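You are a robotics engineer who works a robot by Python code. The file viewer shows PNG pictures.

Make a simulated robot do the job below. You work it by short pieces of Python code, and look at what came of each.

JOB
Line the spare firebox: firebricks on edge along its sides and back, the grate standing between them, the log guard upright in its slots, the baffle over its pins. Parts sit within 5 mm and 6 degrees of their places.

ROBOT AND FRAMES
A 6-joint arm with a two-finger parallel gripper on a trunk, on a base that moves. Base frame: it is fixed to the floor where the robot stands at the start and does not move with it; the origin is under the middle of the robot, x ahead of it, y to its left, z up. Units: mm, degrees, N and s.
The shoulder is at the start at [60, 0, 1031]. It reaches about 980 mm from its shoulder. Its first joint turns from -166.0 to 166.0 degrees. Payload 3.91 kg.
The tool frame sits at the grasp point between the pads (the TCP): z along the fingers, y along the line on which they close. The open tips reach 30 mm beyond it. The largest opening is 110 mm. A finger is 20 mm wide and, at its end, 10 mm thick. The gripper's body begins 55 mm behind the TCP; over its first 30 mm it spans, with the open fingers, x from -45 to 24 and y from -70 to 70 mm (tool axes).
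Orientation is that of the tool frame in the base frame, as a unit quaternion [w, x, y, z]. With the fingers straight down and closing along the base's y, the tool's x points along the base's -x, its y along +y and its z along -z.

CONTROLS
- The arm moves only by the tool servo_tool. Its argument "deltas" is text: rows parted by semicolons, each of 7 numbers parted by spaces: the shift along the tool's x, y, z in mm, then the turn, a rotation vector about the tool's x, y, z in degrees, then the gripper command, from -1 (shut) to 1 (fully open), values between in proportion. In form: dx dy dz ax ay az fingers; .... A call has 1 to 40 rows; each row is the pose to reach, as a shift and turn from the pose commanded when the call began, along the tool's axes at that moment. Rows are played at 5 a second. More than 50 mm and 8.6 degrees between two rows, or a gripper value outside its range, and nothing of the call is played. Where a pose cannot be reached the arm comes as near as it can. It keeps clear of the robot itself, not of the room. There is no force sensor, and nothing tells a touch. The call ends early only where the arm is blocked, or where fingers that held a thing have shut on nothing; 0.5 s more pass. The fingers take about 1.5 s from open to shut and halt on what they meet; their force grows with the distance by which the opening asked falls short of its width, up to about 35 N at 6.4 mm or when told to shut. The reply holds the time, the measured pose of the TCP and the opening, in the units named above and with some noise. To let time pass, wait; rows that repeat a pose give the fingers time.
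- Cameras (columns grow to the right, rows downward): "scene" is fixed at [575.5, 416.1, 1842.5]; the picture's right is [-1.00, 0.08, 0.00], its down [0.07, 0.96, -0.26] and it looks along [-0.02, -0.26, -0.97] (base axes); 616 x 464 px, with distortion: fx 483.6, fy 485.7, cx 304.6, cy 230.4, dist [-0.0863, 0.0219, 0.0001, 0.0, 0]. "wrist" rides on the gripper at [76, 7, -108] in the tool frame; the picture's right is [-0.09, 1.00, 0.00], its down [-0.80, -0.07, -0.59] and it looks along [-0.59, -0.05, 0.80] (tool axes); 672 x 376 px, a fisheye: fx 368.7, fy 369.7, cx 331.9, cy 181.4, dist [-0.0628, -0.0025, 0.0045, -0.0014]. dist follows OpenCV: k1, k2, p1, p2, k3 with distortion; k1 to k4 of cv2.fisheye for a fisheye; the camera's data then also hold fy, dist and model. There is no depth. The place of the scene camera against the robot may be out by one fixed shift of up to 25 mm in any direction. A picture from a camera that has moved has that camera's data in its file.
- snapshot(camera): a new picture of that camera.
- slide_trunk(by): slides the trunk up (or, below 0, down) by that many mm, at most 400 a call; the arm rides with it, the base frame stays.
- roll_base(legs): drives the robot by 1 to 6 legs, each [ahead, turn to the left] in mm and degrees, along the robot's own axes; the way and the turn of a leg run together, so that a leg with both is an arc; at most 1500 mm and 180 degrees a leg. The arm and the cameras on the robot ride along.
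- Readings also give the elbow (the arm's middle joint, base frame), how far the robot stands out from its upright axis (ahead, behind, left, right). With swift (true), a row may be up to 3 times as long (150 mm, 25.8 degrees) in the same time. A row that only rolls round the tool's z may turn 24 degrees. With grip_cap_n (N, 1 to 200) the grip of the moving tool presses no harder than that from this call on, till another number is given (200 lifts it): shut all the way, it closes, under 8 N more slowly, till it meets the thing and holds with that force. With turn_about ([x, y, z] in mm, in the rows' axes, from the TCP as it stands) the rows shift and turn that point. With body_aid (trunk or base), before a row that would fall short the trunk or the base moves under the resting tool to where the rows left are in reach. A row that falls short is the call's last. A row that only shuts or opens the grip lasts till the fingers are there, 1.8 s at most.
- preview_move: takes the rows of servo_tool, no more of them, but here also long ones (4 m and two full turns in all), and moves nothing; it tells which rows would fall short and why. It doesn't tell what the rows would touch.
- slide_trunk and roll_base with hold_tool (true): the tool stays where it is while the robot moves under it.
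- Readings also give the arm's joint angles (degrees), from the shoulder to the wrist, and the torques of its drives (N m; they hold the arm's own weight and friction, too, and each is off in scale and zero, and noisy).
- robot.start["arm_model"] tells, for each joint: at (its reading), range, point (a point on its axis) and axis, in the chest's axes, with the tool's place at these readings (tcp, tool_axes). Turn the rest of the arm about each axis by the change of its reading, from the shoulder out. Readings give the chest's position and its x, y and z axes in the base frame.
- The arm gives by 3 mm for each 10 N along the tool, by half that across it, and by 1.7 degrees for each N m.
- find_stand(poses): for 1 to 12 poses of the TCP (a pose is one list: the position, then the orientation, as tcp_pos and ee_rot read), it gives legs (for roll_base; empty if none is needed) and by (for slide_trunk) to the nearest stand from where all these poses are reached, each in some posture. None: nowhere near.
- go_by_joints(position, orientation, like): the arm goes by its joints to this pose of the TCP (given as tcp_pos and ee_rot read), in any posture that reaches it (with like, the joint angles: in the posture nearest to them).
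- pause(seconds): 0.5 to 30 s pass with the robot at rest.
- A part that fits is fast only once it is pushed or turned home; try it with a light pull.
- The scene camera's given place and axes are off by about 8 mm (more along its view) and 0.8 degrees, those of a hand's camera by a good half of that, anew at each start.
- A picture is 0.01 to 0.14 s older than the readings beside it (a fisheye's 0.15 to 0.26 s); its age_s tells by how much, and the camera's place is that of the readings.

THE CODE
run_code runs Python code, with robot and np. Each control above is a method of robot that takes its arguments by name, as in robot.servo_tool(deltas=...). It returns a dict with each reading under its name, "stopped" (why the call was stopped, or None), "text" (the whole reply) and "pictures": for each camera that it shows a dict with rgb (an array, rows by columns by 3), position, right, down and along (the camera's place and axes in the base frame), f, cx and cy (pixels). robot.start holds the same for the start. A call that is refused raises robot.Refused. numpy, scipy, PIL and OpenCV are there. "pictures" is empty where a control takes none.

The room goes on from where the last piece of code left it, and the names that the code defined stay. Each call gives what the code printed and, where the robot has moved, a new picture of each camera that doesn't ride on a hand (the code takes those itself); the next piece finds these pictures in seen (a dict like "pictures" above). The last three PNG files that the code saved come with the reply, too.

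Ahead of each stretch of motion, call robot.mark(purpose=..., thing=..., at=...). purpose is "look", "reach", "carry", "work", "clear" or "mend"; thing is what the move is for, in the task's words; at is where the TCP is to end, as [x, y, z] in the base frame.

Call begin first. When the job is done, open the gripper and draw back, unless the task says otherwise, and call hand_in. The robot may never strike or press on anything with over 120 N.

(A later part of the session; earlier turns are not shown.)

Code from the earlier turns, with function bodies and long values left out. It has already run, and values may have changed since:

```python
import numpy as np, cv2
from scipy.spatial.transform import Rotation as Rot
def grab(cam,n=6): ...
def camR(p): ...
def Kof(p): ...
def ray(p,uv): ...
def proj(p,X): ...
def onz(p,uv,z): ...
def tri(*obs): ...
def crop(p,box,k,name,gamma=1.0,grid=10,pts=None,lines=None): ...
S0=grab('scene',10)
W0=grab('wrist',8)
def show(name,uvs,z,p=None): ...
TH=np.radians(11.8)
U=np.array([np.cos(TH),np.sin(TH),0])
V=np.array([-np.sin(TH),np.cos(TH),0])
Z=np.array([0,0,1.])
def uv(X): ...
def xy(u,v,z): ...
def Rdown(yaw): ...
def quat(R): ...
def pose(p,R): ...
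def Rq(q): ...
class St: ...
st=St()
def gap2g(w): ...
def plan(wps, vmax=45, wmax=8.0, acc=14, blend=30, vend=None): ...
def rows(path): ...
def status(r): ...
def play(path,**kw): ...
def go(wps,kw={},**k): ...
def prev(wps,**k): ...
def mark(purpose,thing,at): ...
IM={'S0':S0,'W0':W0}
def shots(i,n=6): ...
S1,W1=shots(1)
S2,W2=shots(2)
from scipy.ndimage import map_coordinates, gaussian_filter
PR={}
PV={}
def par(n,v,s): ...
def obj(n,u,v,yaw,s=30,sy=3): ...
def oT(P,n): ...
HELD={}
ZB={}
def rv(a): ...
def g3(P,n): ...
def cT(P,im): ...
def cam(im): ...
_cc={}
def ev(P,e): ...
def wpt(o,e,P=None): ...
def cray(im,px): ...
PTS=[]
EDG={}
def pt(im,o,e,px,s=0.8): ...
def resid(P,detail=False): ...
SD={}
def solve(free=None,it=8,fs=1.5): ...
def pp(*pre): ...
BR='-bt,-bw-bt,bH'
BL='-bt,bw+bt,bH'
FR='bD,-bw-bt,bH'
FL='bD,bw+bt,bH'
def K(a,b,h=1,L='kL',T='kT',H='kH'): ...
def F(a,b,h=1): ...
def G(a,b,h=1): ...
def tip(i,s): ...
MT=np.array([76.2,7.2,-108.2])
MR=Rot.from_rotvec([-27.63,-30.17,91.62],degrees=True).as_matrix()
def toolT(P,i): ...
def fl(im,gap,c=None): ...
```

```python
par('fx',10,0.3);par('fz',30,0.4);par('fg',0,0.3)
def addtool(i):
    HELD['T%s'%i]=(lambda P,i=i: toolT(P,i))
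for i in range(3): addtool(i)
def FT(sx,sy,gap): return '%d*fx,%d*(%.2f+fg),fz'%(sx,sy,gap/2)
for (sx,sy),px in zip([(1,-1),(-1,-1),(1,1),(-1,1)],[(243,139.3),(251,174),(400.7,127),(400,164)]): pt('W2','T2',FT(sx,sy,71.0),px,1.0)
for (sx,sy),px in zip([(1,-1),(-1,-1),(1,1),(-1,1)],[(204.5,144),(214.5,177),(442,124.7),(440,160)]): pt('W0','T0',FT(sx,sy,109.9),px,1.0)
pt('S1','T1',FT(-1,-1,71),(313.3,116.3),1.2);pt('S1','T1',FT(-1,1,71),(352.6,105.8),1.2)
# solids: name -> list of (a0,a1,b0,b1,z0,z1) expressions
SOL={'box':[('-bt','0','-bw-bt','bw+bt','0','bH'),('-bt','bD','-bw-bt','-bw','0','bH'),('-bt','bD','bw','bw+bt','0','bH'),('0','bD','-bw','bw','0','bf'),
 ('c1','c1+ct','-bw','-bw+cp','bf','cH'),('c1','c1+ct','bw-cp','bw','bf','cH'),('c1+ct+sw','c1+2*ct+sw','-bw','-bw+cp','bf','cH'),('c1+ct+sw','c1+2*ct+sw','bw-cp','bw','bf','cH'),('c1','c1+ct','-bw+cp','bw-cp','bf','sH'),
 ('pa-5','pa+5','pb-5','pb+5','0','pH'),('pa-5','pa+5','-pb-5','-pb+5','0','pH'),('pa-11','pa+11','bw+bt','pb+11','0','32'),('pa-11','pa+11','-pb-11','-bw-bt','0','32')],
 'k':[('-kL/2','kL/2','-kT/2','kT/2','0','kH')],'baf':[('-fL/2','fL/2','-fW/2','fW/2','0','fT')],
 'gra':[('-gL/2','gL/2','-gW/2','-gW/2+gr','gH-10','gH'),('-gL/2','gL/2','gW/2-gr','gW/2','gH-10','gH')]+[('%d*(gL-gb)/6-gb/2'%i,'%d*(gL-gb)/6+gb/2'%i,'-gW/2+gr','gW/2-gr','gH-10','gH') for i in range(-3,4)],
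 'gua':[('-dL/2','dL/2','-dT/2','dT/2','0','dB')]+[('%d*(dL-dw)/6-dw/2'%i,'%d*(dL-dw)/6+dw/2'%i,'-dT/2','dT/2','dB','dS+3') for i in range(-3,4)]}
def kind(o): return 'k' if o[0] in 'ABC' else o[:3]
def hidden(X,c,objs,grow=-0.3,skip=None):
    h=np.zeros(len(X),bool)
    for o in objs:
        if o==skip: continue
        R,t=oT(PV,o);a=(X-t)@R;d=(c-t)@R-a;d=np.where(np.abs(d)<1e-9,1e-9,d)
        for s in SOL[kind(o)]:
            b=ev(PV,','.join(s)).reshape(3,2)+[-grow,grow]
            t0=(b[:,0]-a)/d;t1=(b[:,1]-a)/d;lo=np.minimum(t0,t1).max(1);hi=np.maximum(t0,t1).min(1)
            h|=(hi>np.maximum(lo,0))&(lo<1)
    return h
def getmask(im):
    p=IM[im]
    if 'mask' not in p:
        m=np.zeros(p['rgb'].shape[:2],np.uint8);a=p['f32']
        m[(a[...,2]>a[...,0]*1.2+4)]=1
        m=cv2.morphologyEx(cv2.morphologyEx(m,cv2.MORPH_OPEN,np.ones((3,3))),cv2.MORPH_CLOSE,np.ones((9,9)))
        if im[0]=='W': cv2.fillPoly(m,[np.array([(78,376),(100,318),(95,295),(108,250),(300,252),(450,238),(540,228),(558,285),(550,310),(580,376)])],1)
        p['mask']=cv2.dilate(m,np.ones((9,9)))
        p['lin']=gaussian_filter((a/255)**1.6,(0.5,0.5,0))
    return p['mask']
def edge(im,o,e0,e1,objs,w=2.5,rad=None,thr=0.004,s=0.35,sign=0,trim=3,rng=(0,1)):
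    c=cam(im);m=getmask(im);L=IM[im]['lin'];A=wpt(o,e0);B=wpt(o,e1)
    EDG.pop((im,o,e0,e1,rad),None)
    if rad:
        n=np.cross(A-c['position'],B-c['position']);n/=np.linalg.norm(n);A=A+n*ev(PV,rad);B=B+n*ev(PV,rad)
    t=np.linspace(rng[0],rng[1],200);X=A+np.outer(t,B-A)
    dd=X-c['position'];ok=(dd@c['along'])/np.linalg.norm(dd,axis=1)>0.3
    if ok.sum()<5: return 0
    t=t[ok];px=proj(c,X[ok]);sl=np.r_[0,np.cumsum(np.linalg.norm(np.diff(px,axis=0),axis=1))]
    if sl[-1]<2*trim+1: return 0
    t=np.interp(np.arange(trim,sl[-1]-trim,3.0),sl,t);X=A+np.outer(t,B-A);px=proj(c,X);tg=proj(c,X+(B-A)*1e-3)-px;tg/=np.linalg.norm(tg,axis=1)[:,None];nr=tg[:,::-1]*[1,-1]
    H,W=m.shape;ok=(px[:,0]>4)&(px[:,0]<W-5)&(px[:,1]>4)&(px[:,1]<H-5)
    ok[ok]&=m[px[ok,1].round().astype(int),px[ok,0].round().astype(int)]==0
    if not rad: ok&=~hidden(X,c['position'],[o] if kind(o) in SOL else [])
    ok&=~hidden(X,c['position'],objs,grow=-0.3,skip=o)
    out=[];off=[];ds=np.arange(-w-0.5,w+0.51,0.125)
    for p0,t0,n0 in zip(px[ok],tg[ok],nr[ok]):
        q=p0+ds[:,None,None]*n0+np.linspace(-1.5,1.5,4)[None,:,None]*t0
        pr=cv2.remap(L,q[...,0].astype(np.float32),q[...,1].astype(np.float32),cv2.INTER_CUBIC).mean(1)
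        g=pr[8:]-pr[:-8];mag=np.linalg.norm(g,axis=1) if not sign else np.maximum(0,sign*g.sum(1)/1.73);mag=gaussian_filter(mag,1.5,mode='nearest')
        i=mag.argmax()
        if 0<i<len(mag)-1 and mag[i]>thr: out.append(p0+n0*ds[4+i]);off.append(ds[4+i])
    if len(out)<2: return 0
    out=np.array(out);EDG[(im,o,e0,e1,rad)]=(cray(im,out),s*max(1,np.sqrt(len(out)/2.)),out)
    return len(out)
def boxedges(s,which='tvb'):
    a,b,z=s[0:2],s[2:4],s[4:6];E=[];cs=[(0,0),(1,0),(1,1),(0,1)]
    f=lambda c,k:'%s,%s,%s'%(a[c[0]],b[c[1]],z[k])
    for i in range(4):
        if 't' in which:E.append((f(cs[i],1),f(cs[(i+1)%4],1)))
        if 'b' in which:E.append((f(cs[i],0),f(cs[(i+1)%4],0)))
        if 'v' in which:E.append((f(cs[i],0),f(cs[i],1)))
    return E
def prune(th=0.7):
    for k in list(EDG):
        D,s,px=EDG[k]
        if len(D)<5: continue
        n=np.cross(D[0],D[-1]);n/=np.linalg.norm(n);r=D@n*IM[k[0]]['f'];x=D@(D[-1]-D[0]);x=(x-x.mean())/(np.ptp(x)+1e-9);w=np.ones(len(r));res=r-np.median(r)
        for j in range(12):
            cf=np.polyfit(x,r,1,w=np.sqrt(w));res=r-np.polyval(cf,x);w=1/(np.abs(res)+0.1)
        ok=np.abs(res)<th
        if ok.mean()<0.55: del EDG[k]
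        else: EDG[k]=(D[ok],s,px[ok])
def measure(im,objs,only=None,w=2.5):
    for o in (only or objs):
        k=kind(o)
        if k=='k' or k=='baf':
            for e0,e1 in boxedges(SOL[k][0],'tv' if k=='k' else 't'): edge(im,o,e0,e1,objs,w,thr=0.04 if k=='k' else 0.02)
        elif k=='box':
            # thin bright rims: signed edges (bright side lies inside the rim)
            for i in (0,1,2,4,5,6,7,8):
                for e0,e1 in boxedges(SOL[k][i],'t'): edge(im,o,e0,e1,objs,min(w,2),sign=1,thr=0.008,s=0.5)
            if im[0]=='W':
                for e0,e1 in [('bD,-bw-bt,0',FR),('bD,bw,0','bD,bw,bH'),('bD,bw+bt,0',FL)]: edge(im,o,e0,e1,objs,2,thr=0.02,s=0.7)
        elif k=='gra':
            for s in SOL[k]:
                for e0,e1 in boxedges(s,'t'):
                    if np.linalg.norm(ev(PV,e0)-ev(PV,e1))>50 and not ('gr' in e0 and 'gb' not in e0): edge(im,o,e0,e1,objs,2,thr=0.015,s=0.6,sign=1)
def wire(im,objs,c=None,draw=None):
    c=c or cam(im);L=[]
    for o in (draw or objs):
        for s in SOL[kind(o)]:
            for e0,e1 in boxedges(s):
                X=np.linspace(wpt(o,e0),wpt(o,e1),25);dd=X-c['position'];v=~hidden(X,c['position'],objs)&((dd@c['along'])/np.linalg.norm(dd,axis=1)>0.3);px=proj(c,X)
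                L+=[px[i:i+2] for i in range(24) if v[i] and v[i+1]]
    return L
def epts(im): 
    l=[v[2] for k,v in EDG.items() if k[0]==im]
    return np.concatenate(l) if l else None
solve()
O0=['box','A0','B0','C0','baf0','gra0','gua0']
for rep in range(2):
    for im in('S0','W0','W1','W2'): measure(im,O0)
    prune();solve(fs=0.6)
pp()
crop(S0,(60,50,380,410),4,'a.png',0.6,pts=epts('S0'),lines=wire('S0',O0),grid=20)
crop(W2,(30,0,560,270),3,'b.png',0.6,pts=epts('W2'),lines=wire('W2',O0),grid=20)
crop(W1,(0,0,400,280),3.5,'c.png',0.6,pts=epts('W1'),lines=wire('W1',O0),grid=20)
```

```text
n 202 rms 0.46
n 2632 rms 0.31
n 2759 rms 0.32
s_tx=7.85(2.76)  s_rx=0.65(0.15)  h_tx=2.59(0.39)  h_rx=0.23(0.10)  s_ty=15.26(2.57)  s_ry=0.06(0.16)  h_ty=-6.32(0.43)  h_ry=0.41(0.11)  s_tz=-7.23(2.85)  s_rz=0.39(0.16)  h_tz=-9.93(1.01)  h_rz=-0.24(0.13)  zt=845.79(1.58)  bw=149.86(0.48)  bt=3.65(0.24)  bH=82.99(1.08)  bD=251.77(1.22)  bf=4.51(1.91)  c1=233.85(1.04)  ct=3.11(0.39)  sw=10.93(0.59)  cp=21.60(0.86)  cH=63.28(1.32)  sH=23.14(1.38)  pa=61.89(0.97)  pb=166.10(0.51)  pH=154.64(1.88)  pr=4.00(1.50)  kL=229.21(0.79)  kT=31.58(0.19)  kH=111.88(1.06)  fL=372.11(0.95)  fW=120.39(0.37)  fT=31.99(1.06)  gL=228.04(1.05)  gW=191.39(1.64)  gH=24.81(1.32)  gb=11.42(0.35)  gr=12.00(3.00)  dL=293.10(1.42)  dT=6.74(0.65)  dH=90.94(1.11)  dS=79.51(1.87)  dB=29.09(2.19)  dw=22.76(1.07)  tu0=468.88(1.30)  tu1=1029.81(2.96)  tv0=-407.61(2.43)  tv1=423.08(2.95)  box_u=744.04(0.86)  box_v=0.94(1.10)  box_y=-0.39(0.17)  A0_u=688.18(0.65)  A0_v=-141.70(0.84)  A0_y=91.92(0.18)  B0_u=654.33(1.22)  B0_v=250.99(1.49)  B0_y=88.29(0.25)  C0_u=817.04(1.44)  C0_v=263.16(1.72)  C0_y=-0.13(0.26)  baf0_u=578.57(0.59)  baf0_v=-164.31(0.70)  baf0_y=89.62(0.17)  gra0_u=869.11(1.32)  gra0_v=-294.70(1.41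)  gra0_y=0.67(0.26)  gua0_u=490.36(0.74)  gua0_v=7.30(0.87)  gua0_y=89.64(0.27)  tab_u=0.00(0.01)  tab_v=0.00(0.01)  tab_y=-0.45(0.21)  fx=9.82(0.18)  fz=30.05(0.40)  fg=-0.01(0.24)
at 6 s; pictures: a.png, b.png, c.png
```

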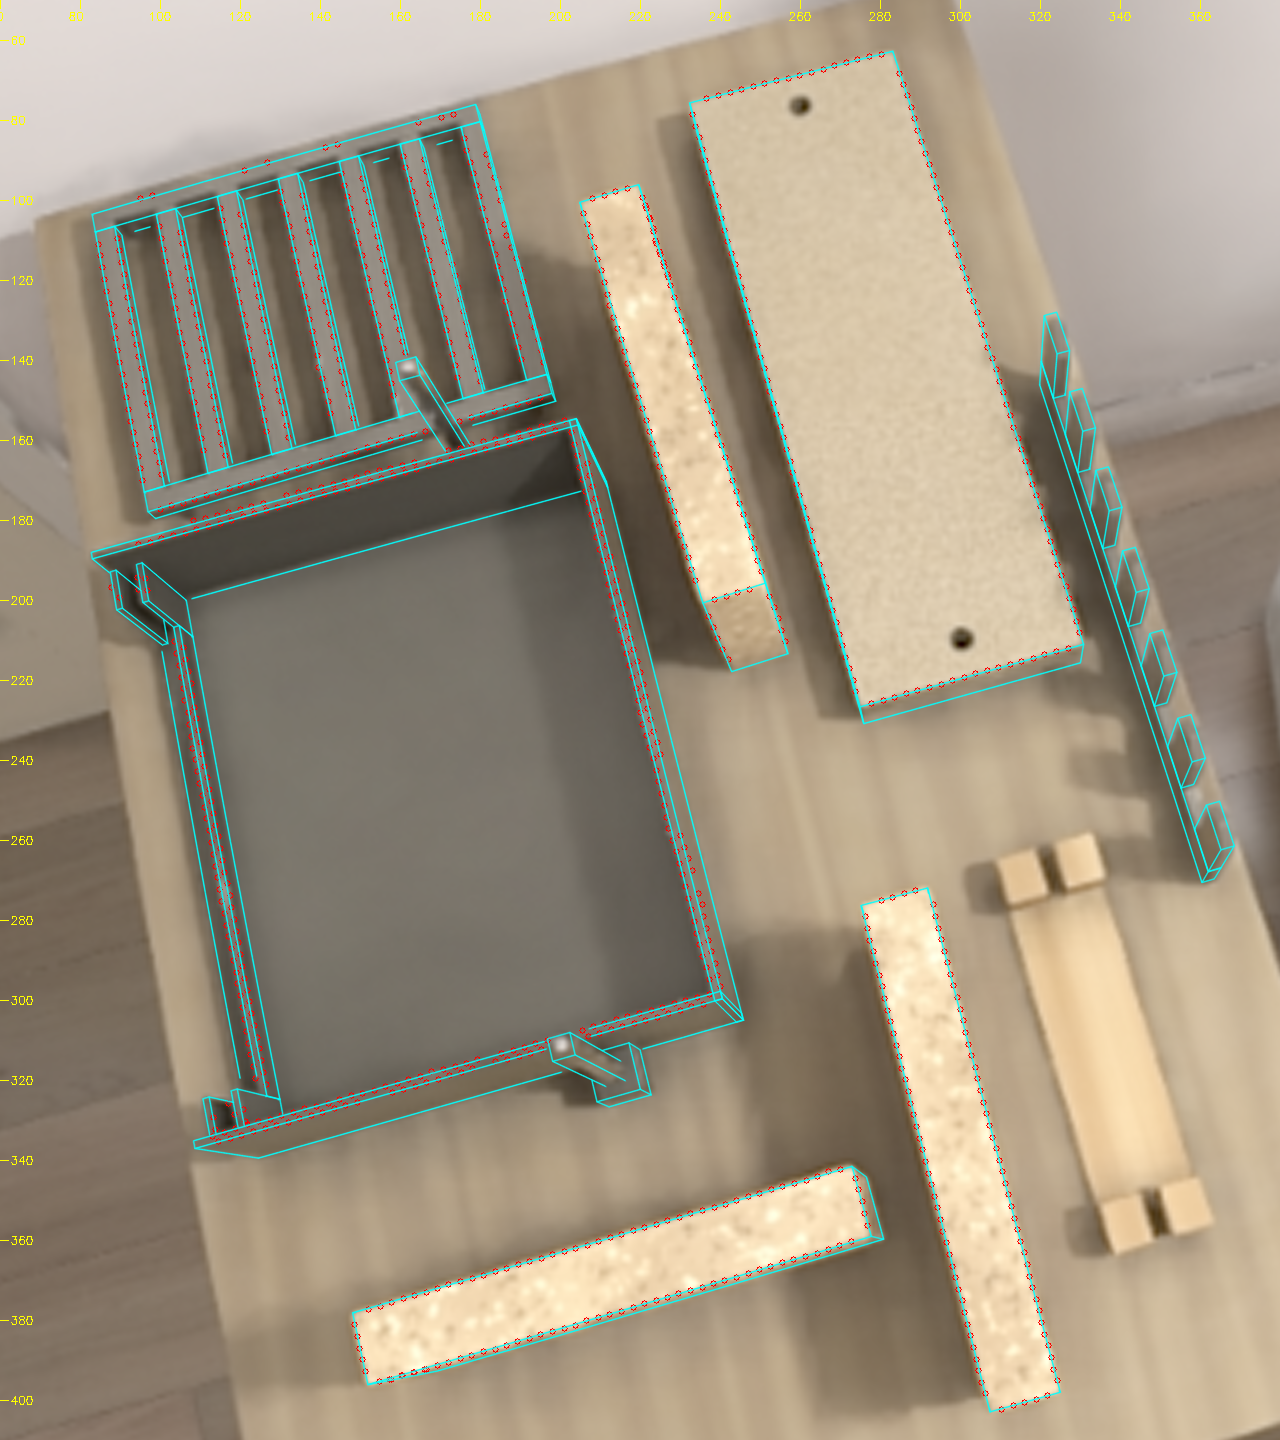

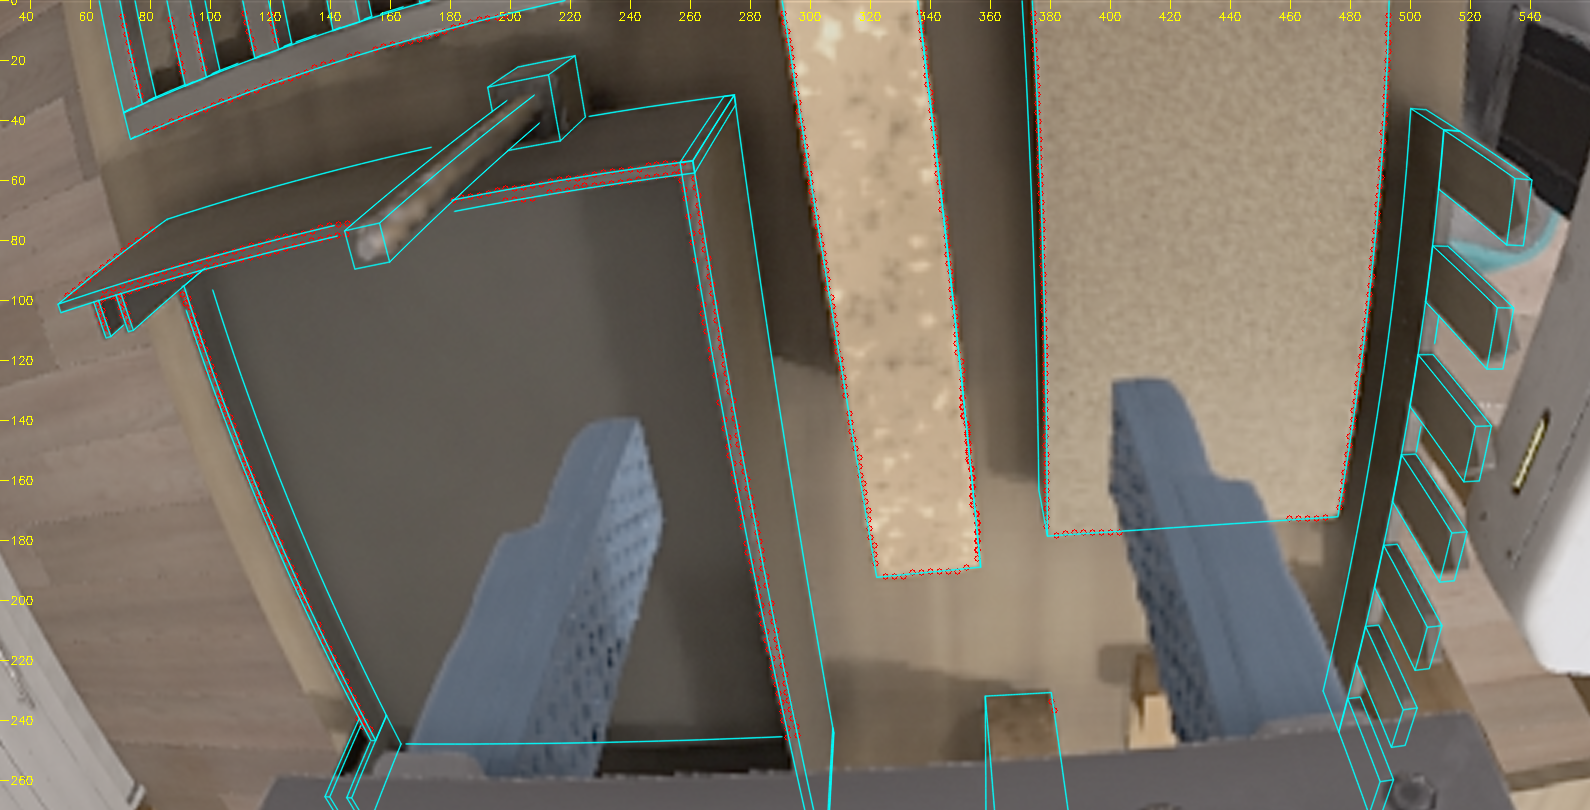

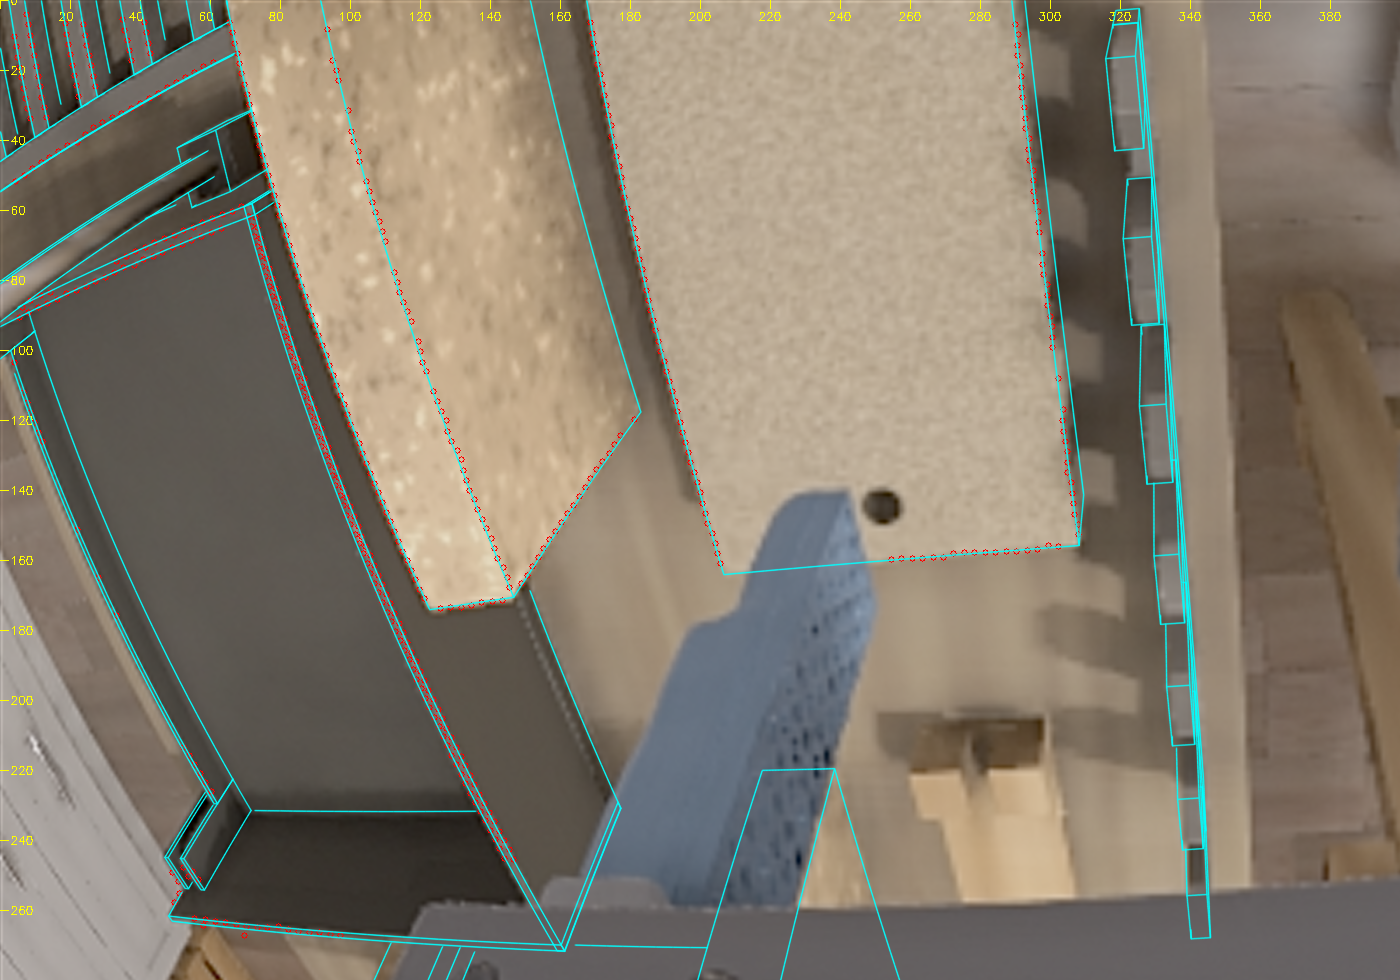

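```python
PR['h_tz']=(0,7)
def flooredges(im,objs):
    for e0,e1 in [('0,bw,bf','c1,bw,bf'),('0,-bw,bf','c1,-bw,bf')]: edge(im,'box',e0,e1,objs,3,thr=0.008,s=0.5)
for im in('S0','W1','W2'): flooredges(im,O0)
prune();solve(fs=0.6);pp('zt','b','k','A0','h_','c1')
crop(W0,(300,120,460,260),8,'a.png',0.7,lines=None)
def Rg(y): return Rdown(11.8+y)
top=wpt('A0','0,0,kH');Rr=Rg(PV['A0_y'])
mark('reach','firebrick',top+2*Z)
go([(top+70*Z,Rr,60),(top+2*Z,Rr,56)])
S3,W3=shots(3);addtool(3)
crop(W3,(0,0,672,300),2,'w.png',0.6,lines=wire('W3',O0),grid=50)
```

```text
n 2812 rms 0.31
h_tx=2.66(0.39)  h_rx=0.23(0.10)  h_ty=-6.20(0.43)  h_ry=0.39(0.11)  h_tz=-10.75(1.02)  h_rz=-0.20(0.13)  zt=847.42(1.53)  bw=149.97(0.47)  bt=3.64(0.24)  bH=81.94(1.00)  bD=251.86(1.23)  bf=6.12(1.11)  c1=233.96(1.04)  kL=229.32(0.78)  kT=31.60(0.19)  kH=110.86(0.98)  box_u=744.08(0.86)  box_v=0.66(1.08)  box_y=-0.44(0.16)  A0_u=688.10(0.65)  A0_v=-142.00(0.82)  A0_y=91.88(0.17)  baf0_u=578.41(0.58)  baf0_v=-164.51(0.68)  baf0_y=89.58(0.16)
t 7.6 stopped None tcp [702.1, 1.2, 957.6] uv [ 687.5 -142.4  957.6] err(uvz) [-0.6 -0.4 -2.7] rot err [-0.06  0.25 -0.12] gap 56.1
  q [-0.1, 17.3, 0.0, 118.4, 0.0, 44.6, -103.5] tau [-0.2, -15.67, -0.12, -6.79, 0.01, -0.03, 0.11] chest [201.5, 0.2, 1031.2] base [205.4, 0.6, 0.4]
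cam in cmd tool frame [  76.06    6.78 -106.52] [-27.81 -30.02  91.71]
at 8 s; pictures: scene, a.png, w.png
```

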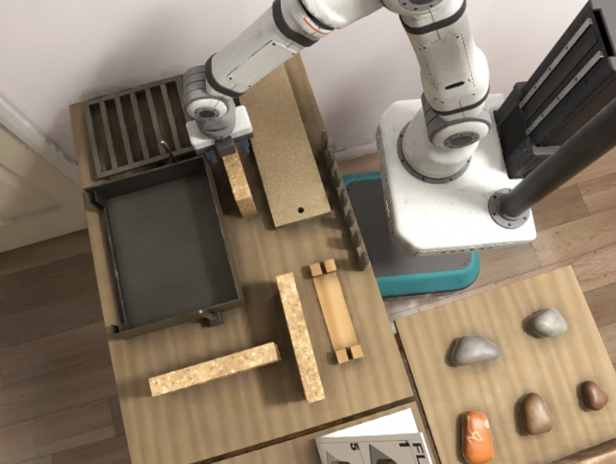

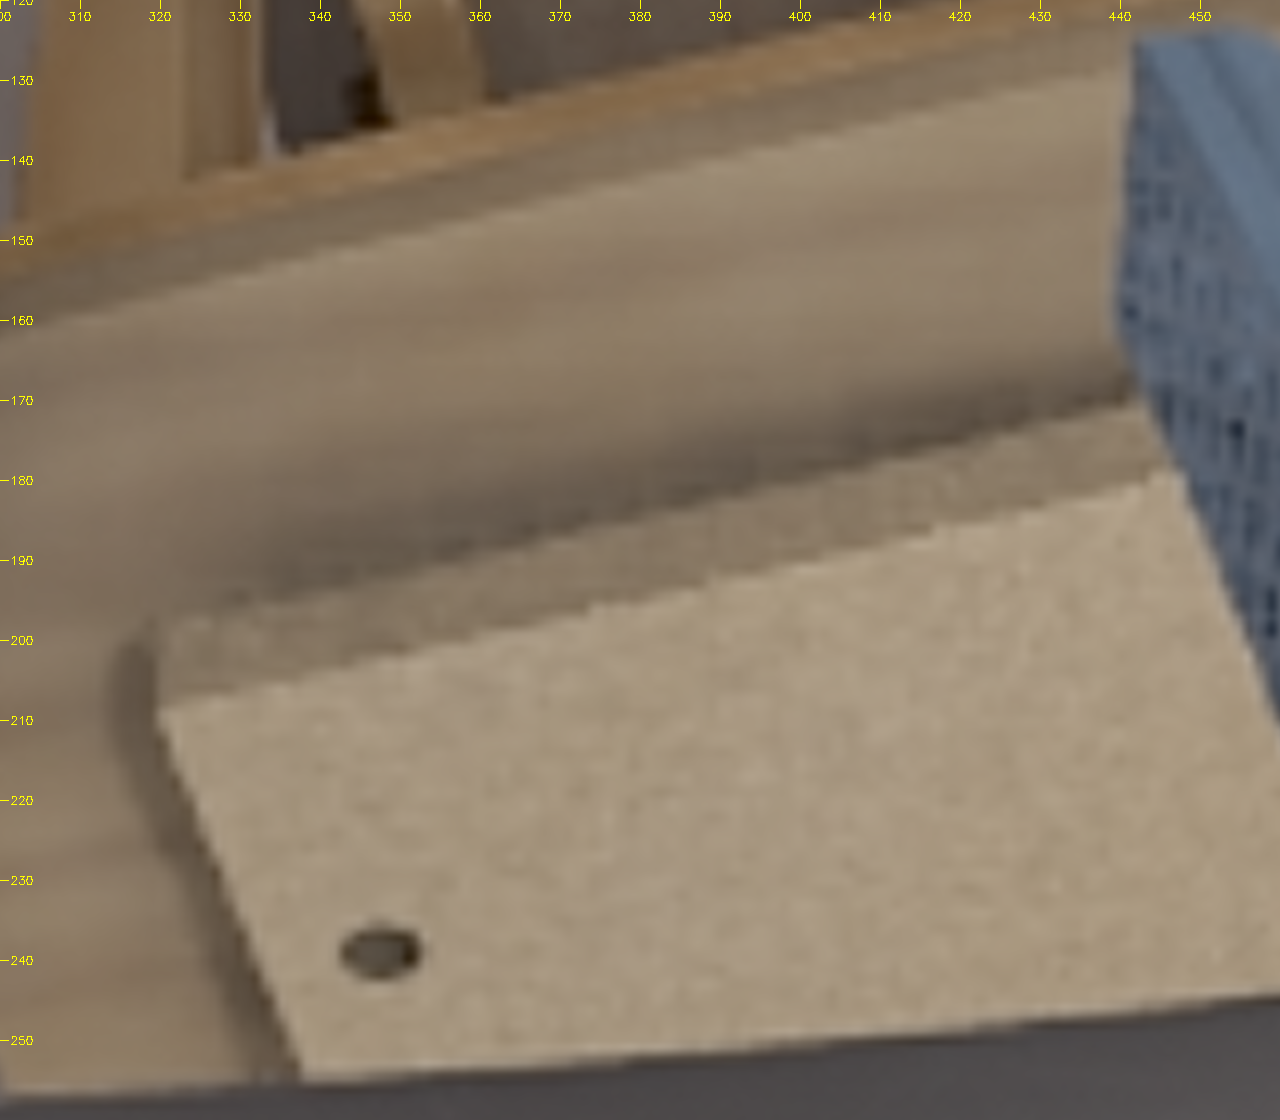

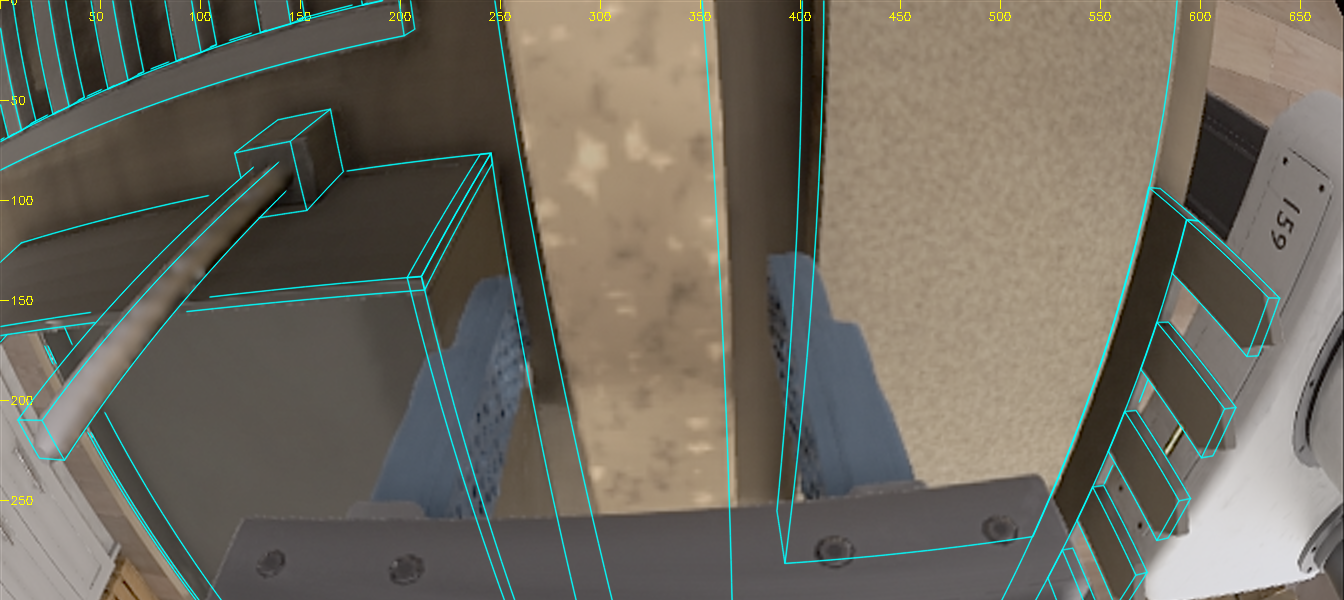

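```python
measure('W3',O0,['A0'],w=7);pt('W3','box',BR,(212,139.5),1.5);prune();solve(fs=1)
measure('W3',O0);prune();solve(fs=0.6);pp('zt','b','k','A0','h_','c1','W','f')
print('baffle side',[(h,proj(cam('W0'),wpt('baf0','-fL/2,fW/2,%d'%h)).round(1)) for h in (0,10,12,15,30)])
crop(IM['W3'],(0,0,672,300),2,'w.png',0.6,lines=wire('W3',O0),grid=50)
crop(IM['W3'],(0,40,260,260),5,'a.png',0.6)
```

```text
n 2960 rms 0.3
n 3344 rms 0.3
h_tx=2.56(0.36)  h_rx=0.19(0.09)  h_ty=-6.30(0.41)  h_ry=0.44(0.10)  h_tz=-10.92(1.00)  h_rz=-0.20(0.12)  zt=848.59(1.39)  bw=149.59(0.40)  bt=3.72(0.19)  bH=81.84(0.98)  bD=251.49(1.21)  bf=6.23(1.09)  c1=233.26(0.91)  kL=228.74(0.69)  kT=31.59(0.14)  kH=110.69(0.96)  fL=371.46(0.75)  fW=120.10(0.29)  fT=30.87(0.97)  box_u=743.18(0.65)  box_v=0.36(0.88)  box_y=-0.39(0.15)  A0_u=687.13(0.46)  A0_v=-141.98(0.71)  A0_y=91.83(0.15)  baf0_u=577.75(0.44)  baf0_v=-164.44(0.60)  baf0_y=89.56(0.15)  W0_tx=-0.02(0.47)  W0_rx=-0.09(0.08)  W0_ty=0.02(0.47)  W0_ry=0.08(0.09)  W0_tz=-0.14(0.44)  W0_rz=0.00(0.08)  W1_tx=0.26(0.41)  W1_rx=-0.06(0.08)  W1_ty=0.00(0.42)  W1_ry=0.09(0.07)  W1_tz=-0.05(0.42)  W1_rz=-0.01(0.07)  W2_tx=-0.83(0.38)  W2_rx=0.11(0.08)  W2_ty=0.02(0.41)  W2_ry=0.03(0.07)  W2_tz=0.41(0.38)  W2_rz=0.03(0.07)  fx=9.84(0.18)  fz=29.98(0.40)  fg=0.14(0.24)  W3_tx=0.56(0.38)  W3_rx=-0.01(0.10)  W3_ty=-0.07(0.41)  W3_ry=0.00(0.07)  W3_tz=-0.22(0.38)  W3_rz=0.03(0.08)
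baffle side [(0, array([[320.1, 193.1]])), (10, array([[319.9, 198. ]])), (12, array([[319.9, 199. ]])), (15, array([[319.8, 200.5]])), (30, array([[319.5, 208.3]]))]
at 8 s; pictures: w.png, a.png
```

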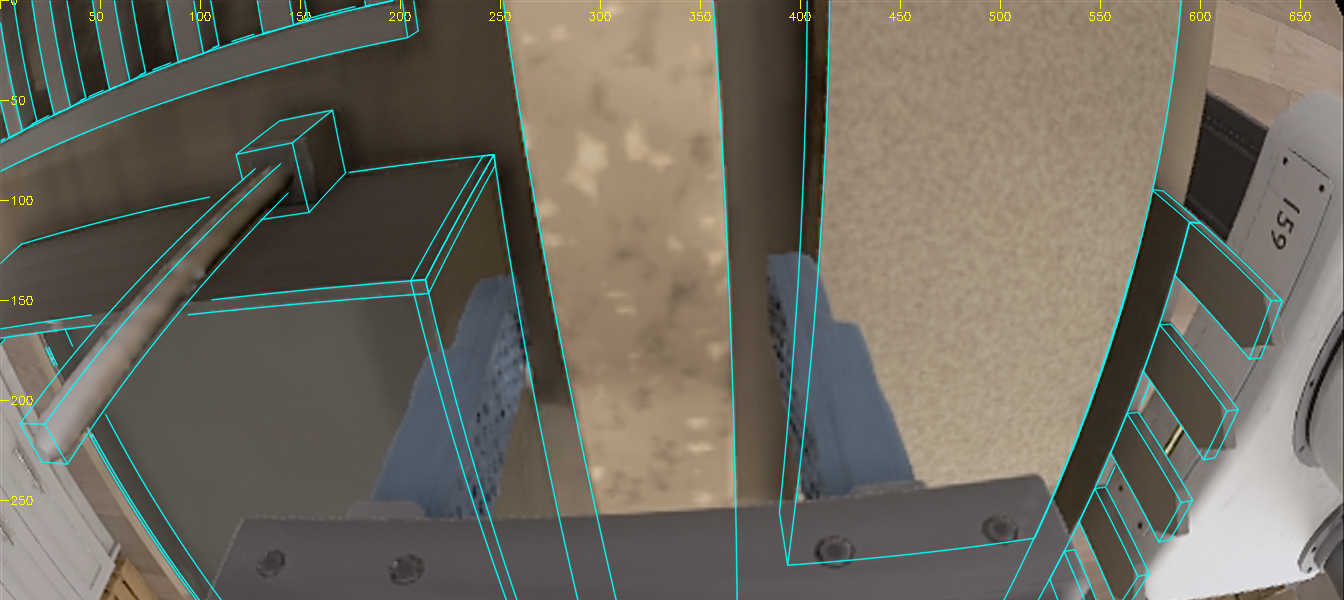

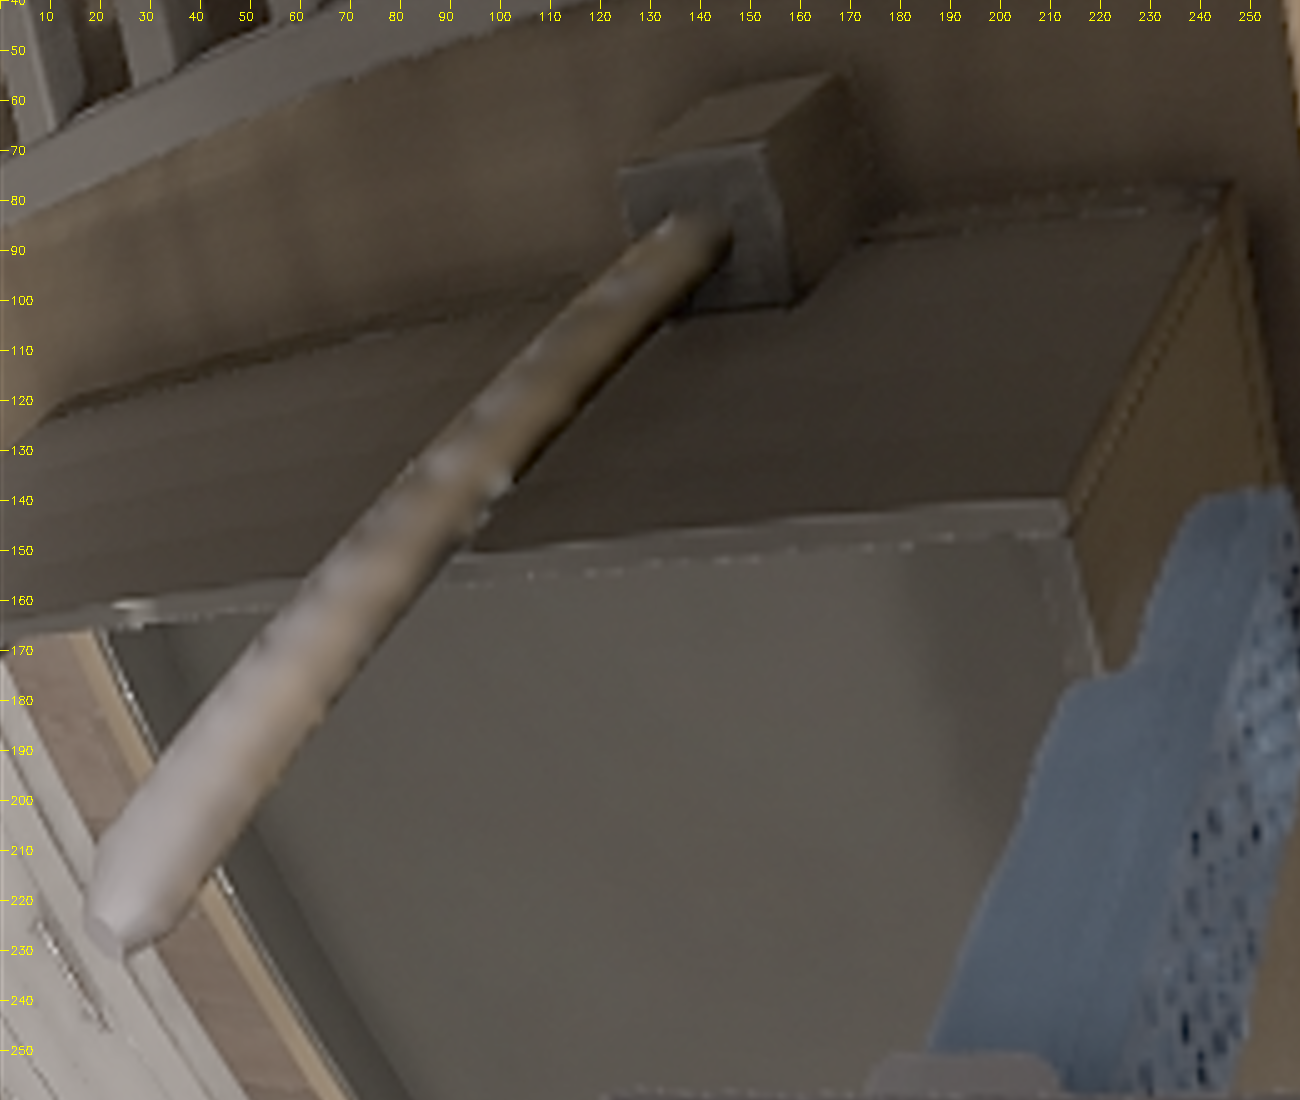

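```python
def grip(g,n=1,**kw): return play([(st.p.copy(),st.R,g)]*n,**kw)
mark('reach','firebrick',st.p+2.5*Z)
p=st.p+2.5*Z-0.7*U
play([(p,st.R,gap2g(48)),(p,st.R,-1.0)])
S4,W4=shots(4);addtool(4)
crop(W4,(150,0,520,280),3,'a.png',0.8,grid=50,lines=wire('W4',O0,draw=['A0']))
tgt=wpt('box','c1/2,-bw+kT/2,bf+kH+2')
mark('carry','firebrick',tgt)
go([(np.r_[st.p[:2],1137],)],acc=10)
S5,W5=shots(5);addtool(5)
crop(W5,(150,0,520,280),3,'b.png',0.8,grid=50)
```

```text
t 8.5 stopped None tcp [700.5, 1.7, 963.3] uv [ 686.  -141.6  963.3] err(uvz) [-1.4  0.4  0.5] rot err [-0.06  0.25 -0.19] gap 31.8
  q [-0.1, 16.9, 0.0, 118.3, 0.0, 45.1, -103.4] tau [-0.32, -15.31, 0.23, -7.53, 0.06, -0.35, 0.03] chest [201.6, -0.9, 1030.7] base [205.4, 0.6, 0.4]
cam in cmd tool frame [  76.19    6.51 -108.52] [-27.89 -29.99  91.77]
t 11.5 stopped None tcp [701.2, 1.2, 1136.2] uv [ 686.6 -142.2 1136.2] err(uvz) [-0.8 -0.2 -0.8] rot err [ 0.12  0.4  -0.12] gap 31.8
  q [-0.1, 5.6, 0.0, 103.3, 0.0, 71.4, -103.5] tau [-0.18, -20.02, 0.02, -14.62, -0.01, 0.09, 0.1] chest [203.7, -0.4, 1031.5] base [205.4, 0.6, 0.4]
cam in cmd tool frame [  76.36    6.66 -105.7 ] [-28.   -29.94  91.66]
at 12 s; pictures: scene, a.png, w.png, b.png
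```

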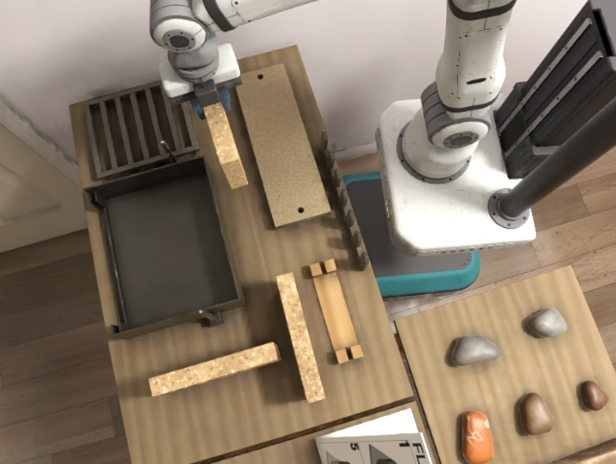

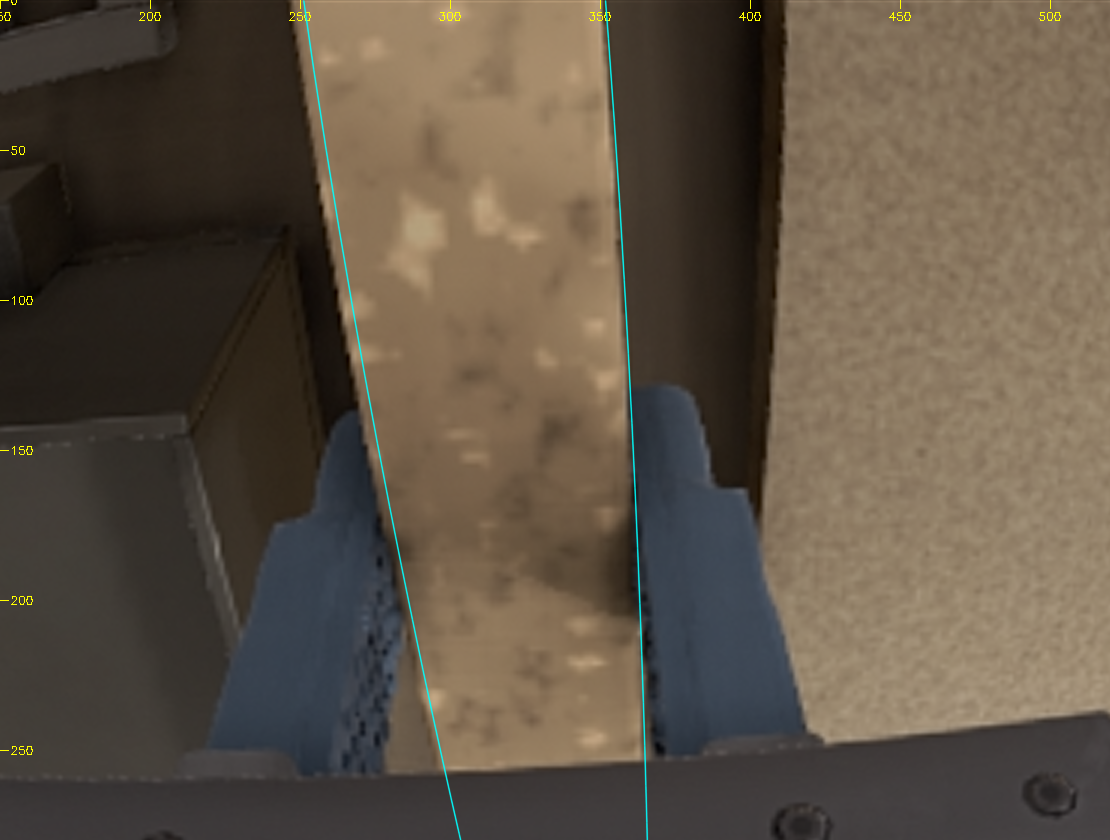

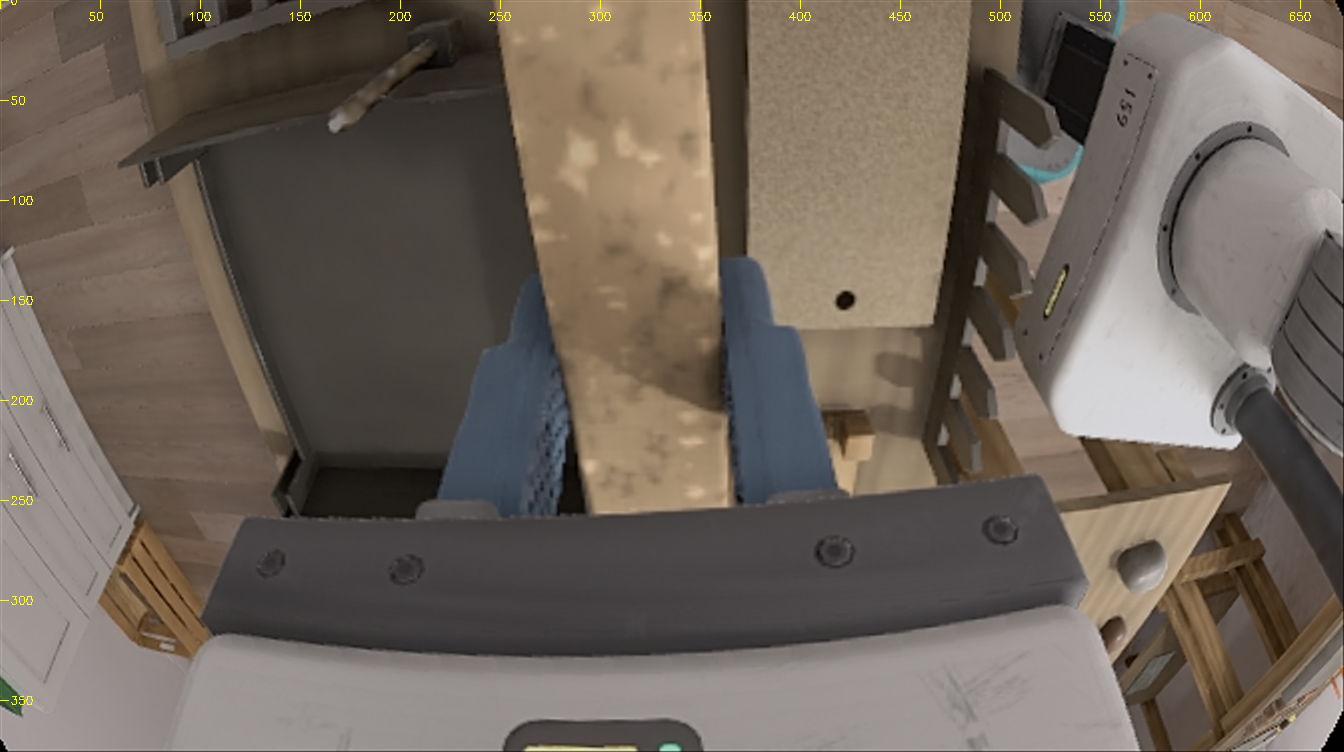

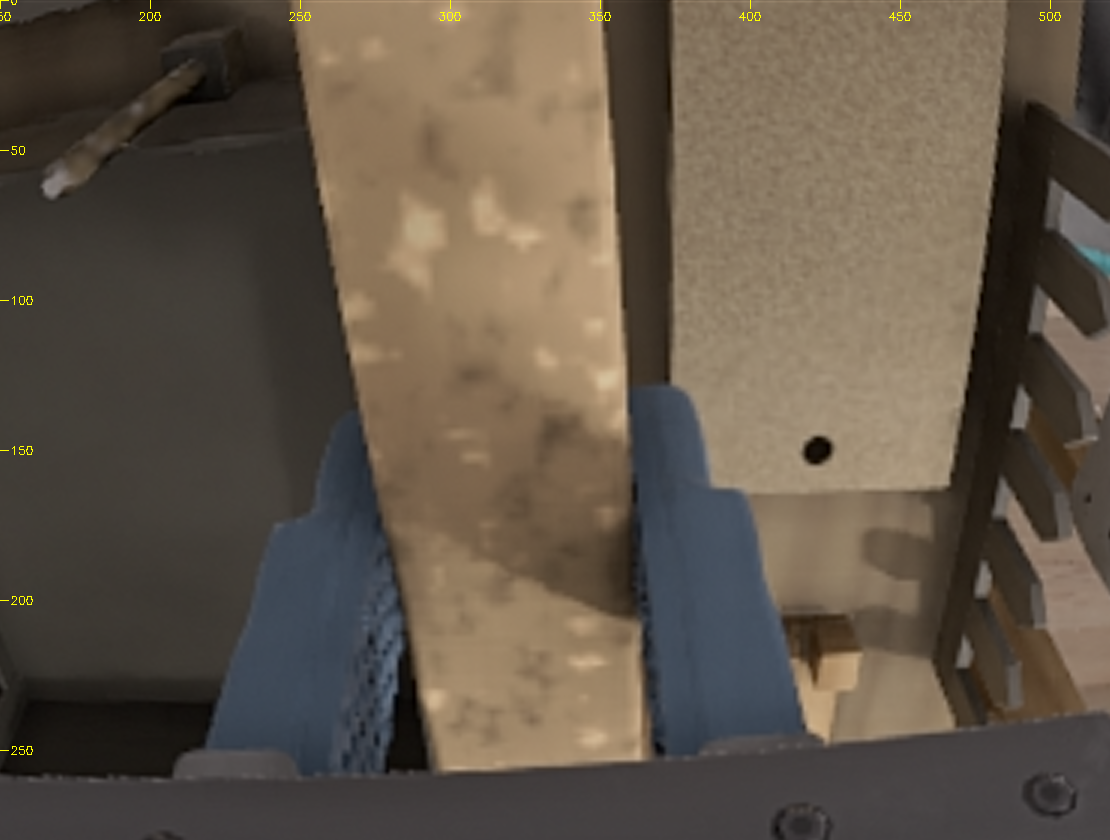

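```python
hov=wpt('box','c1/2,-bw+kT/2+5,bH+14+kH+3');Rb=Rg(PV['box_y'])
wp=[(np.r_[hov[:2]+10*V[:2],1137],Rb),(hov,Rb)]
prev(wp,blend=20)
mark('carry','firebrick',tgt)
go(wp,blend=20,acc=10,wmax=7)
S6,W6=shots(6);addtool(6)
def hold(name,ids,z0,flip=np.diag([-1.,1,-1]),t0=(0,0,0),sig=(3,0.4,3,0.3,0.4,0.2)):
    for k,v,s in zip('xyz',t0,sig[:3]):
        if name+'_t'+k not in PR: par(name+'_t'+k,v,s)
    for k,s in zip('xyz',sig[3:]):
        if name+'_r'+k not in PR: par(name+'_r'+k,0,s)
    def f(P,i):
        R,t=toolT(P,i) if i is not None else (np.eye(3),np.zeros(3));Ro=rv(g3(P,name+'_r'))@flip
        return R@Ro,t+R@(g3(P,name+'_t')-Ro@ev(P,z0))
    for i in ids: HELD['%s%s'%(name,i)]=(lambda P,i=i:f(P,i))
    HELD[name]=lambda P:f(P,None)
R,t=toolT(PV,4);t0=R.T@(wpt('A0','0,0,kH')-t);print(t0,Rot.from_matrix(R.T@oT(PV,'A0')[0]@np.diag([-1.,1,-1])).as_rotvec(degrees=True))
hold('Ah',[4,5,6],'0,0,kH',t0=(t0[0],0,t0[2]),sig=(0.8,0.4,1,0.3,0.3,0.2))
O1=['box','B0','C0','baf0','gra0','gua0']
crop(W6,(0,0,672,300),2,'w.png',0.6,lines=wire('W6',O1+['Ah6']),grid=50)
crop(S6,(50,40,270,260),5,'a.png',0.7,lines=wire('S6',O1+['Ah6'],draw=['box','Ah6']))
crop(S5,(150,40,300,220),6,'b.png',0.9,lines=wire('S5',O1+['Ah5'],draw=['Ah5']))
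```

```text
every row is in reach
t 16.7 stopped None tcp [867.6, 48.7, 1057.3] uv [ 859.2 -129.7 1057.3] err(uvz) [ 0.3 -0.5 -0.8] rot err [0.14 0.22 0.18] gap 31.8
  q [-4.6, 32.1, 0.0, 77.2, 0.0, 71.0, -6.9] tau [0.39, -31.59, 0.35, -14.86, 0.01, 0.15, 0.07] chest [204.2, -0.2, 1031.5] base [205.4, 0.6, 0.4]
cam in cmd tool frame [  76.65    6.43 -107.88] [-27.44 -29.84  91.48]
[0.07 0.43 3.85] [ 0.31  0.05 -0.01]
at 17 s; pictures: scene, w.png, a.png, b.png
```

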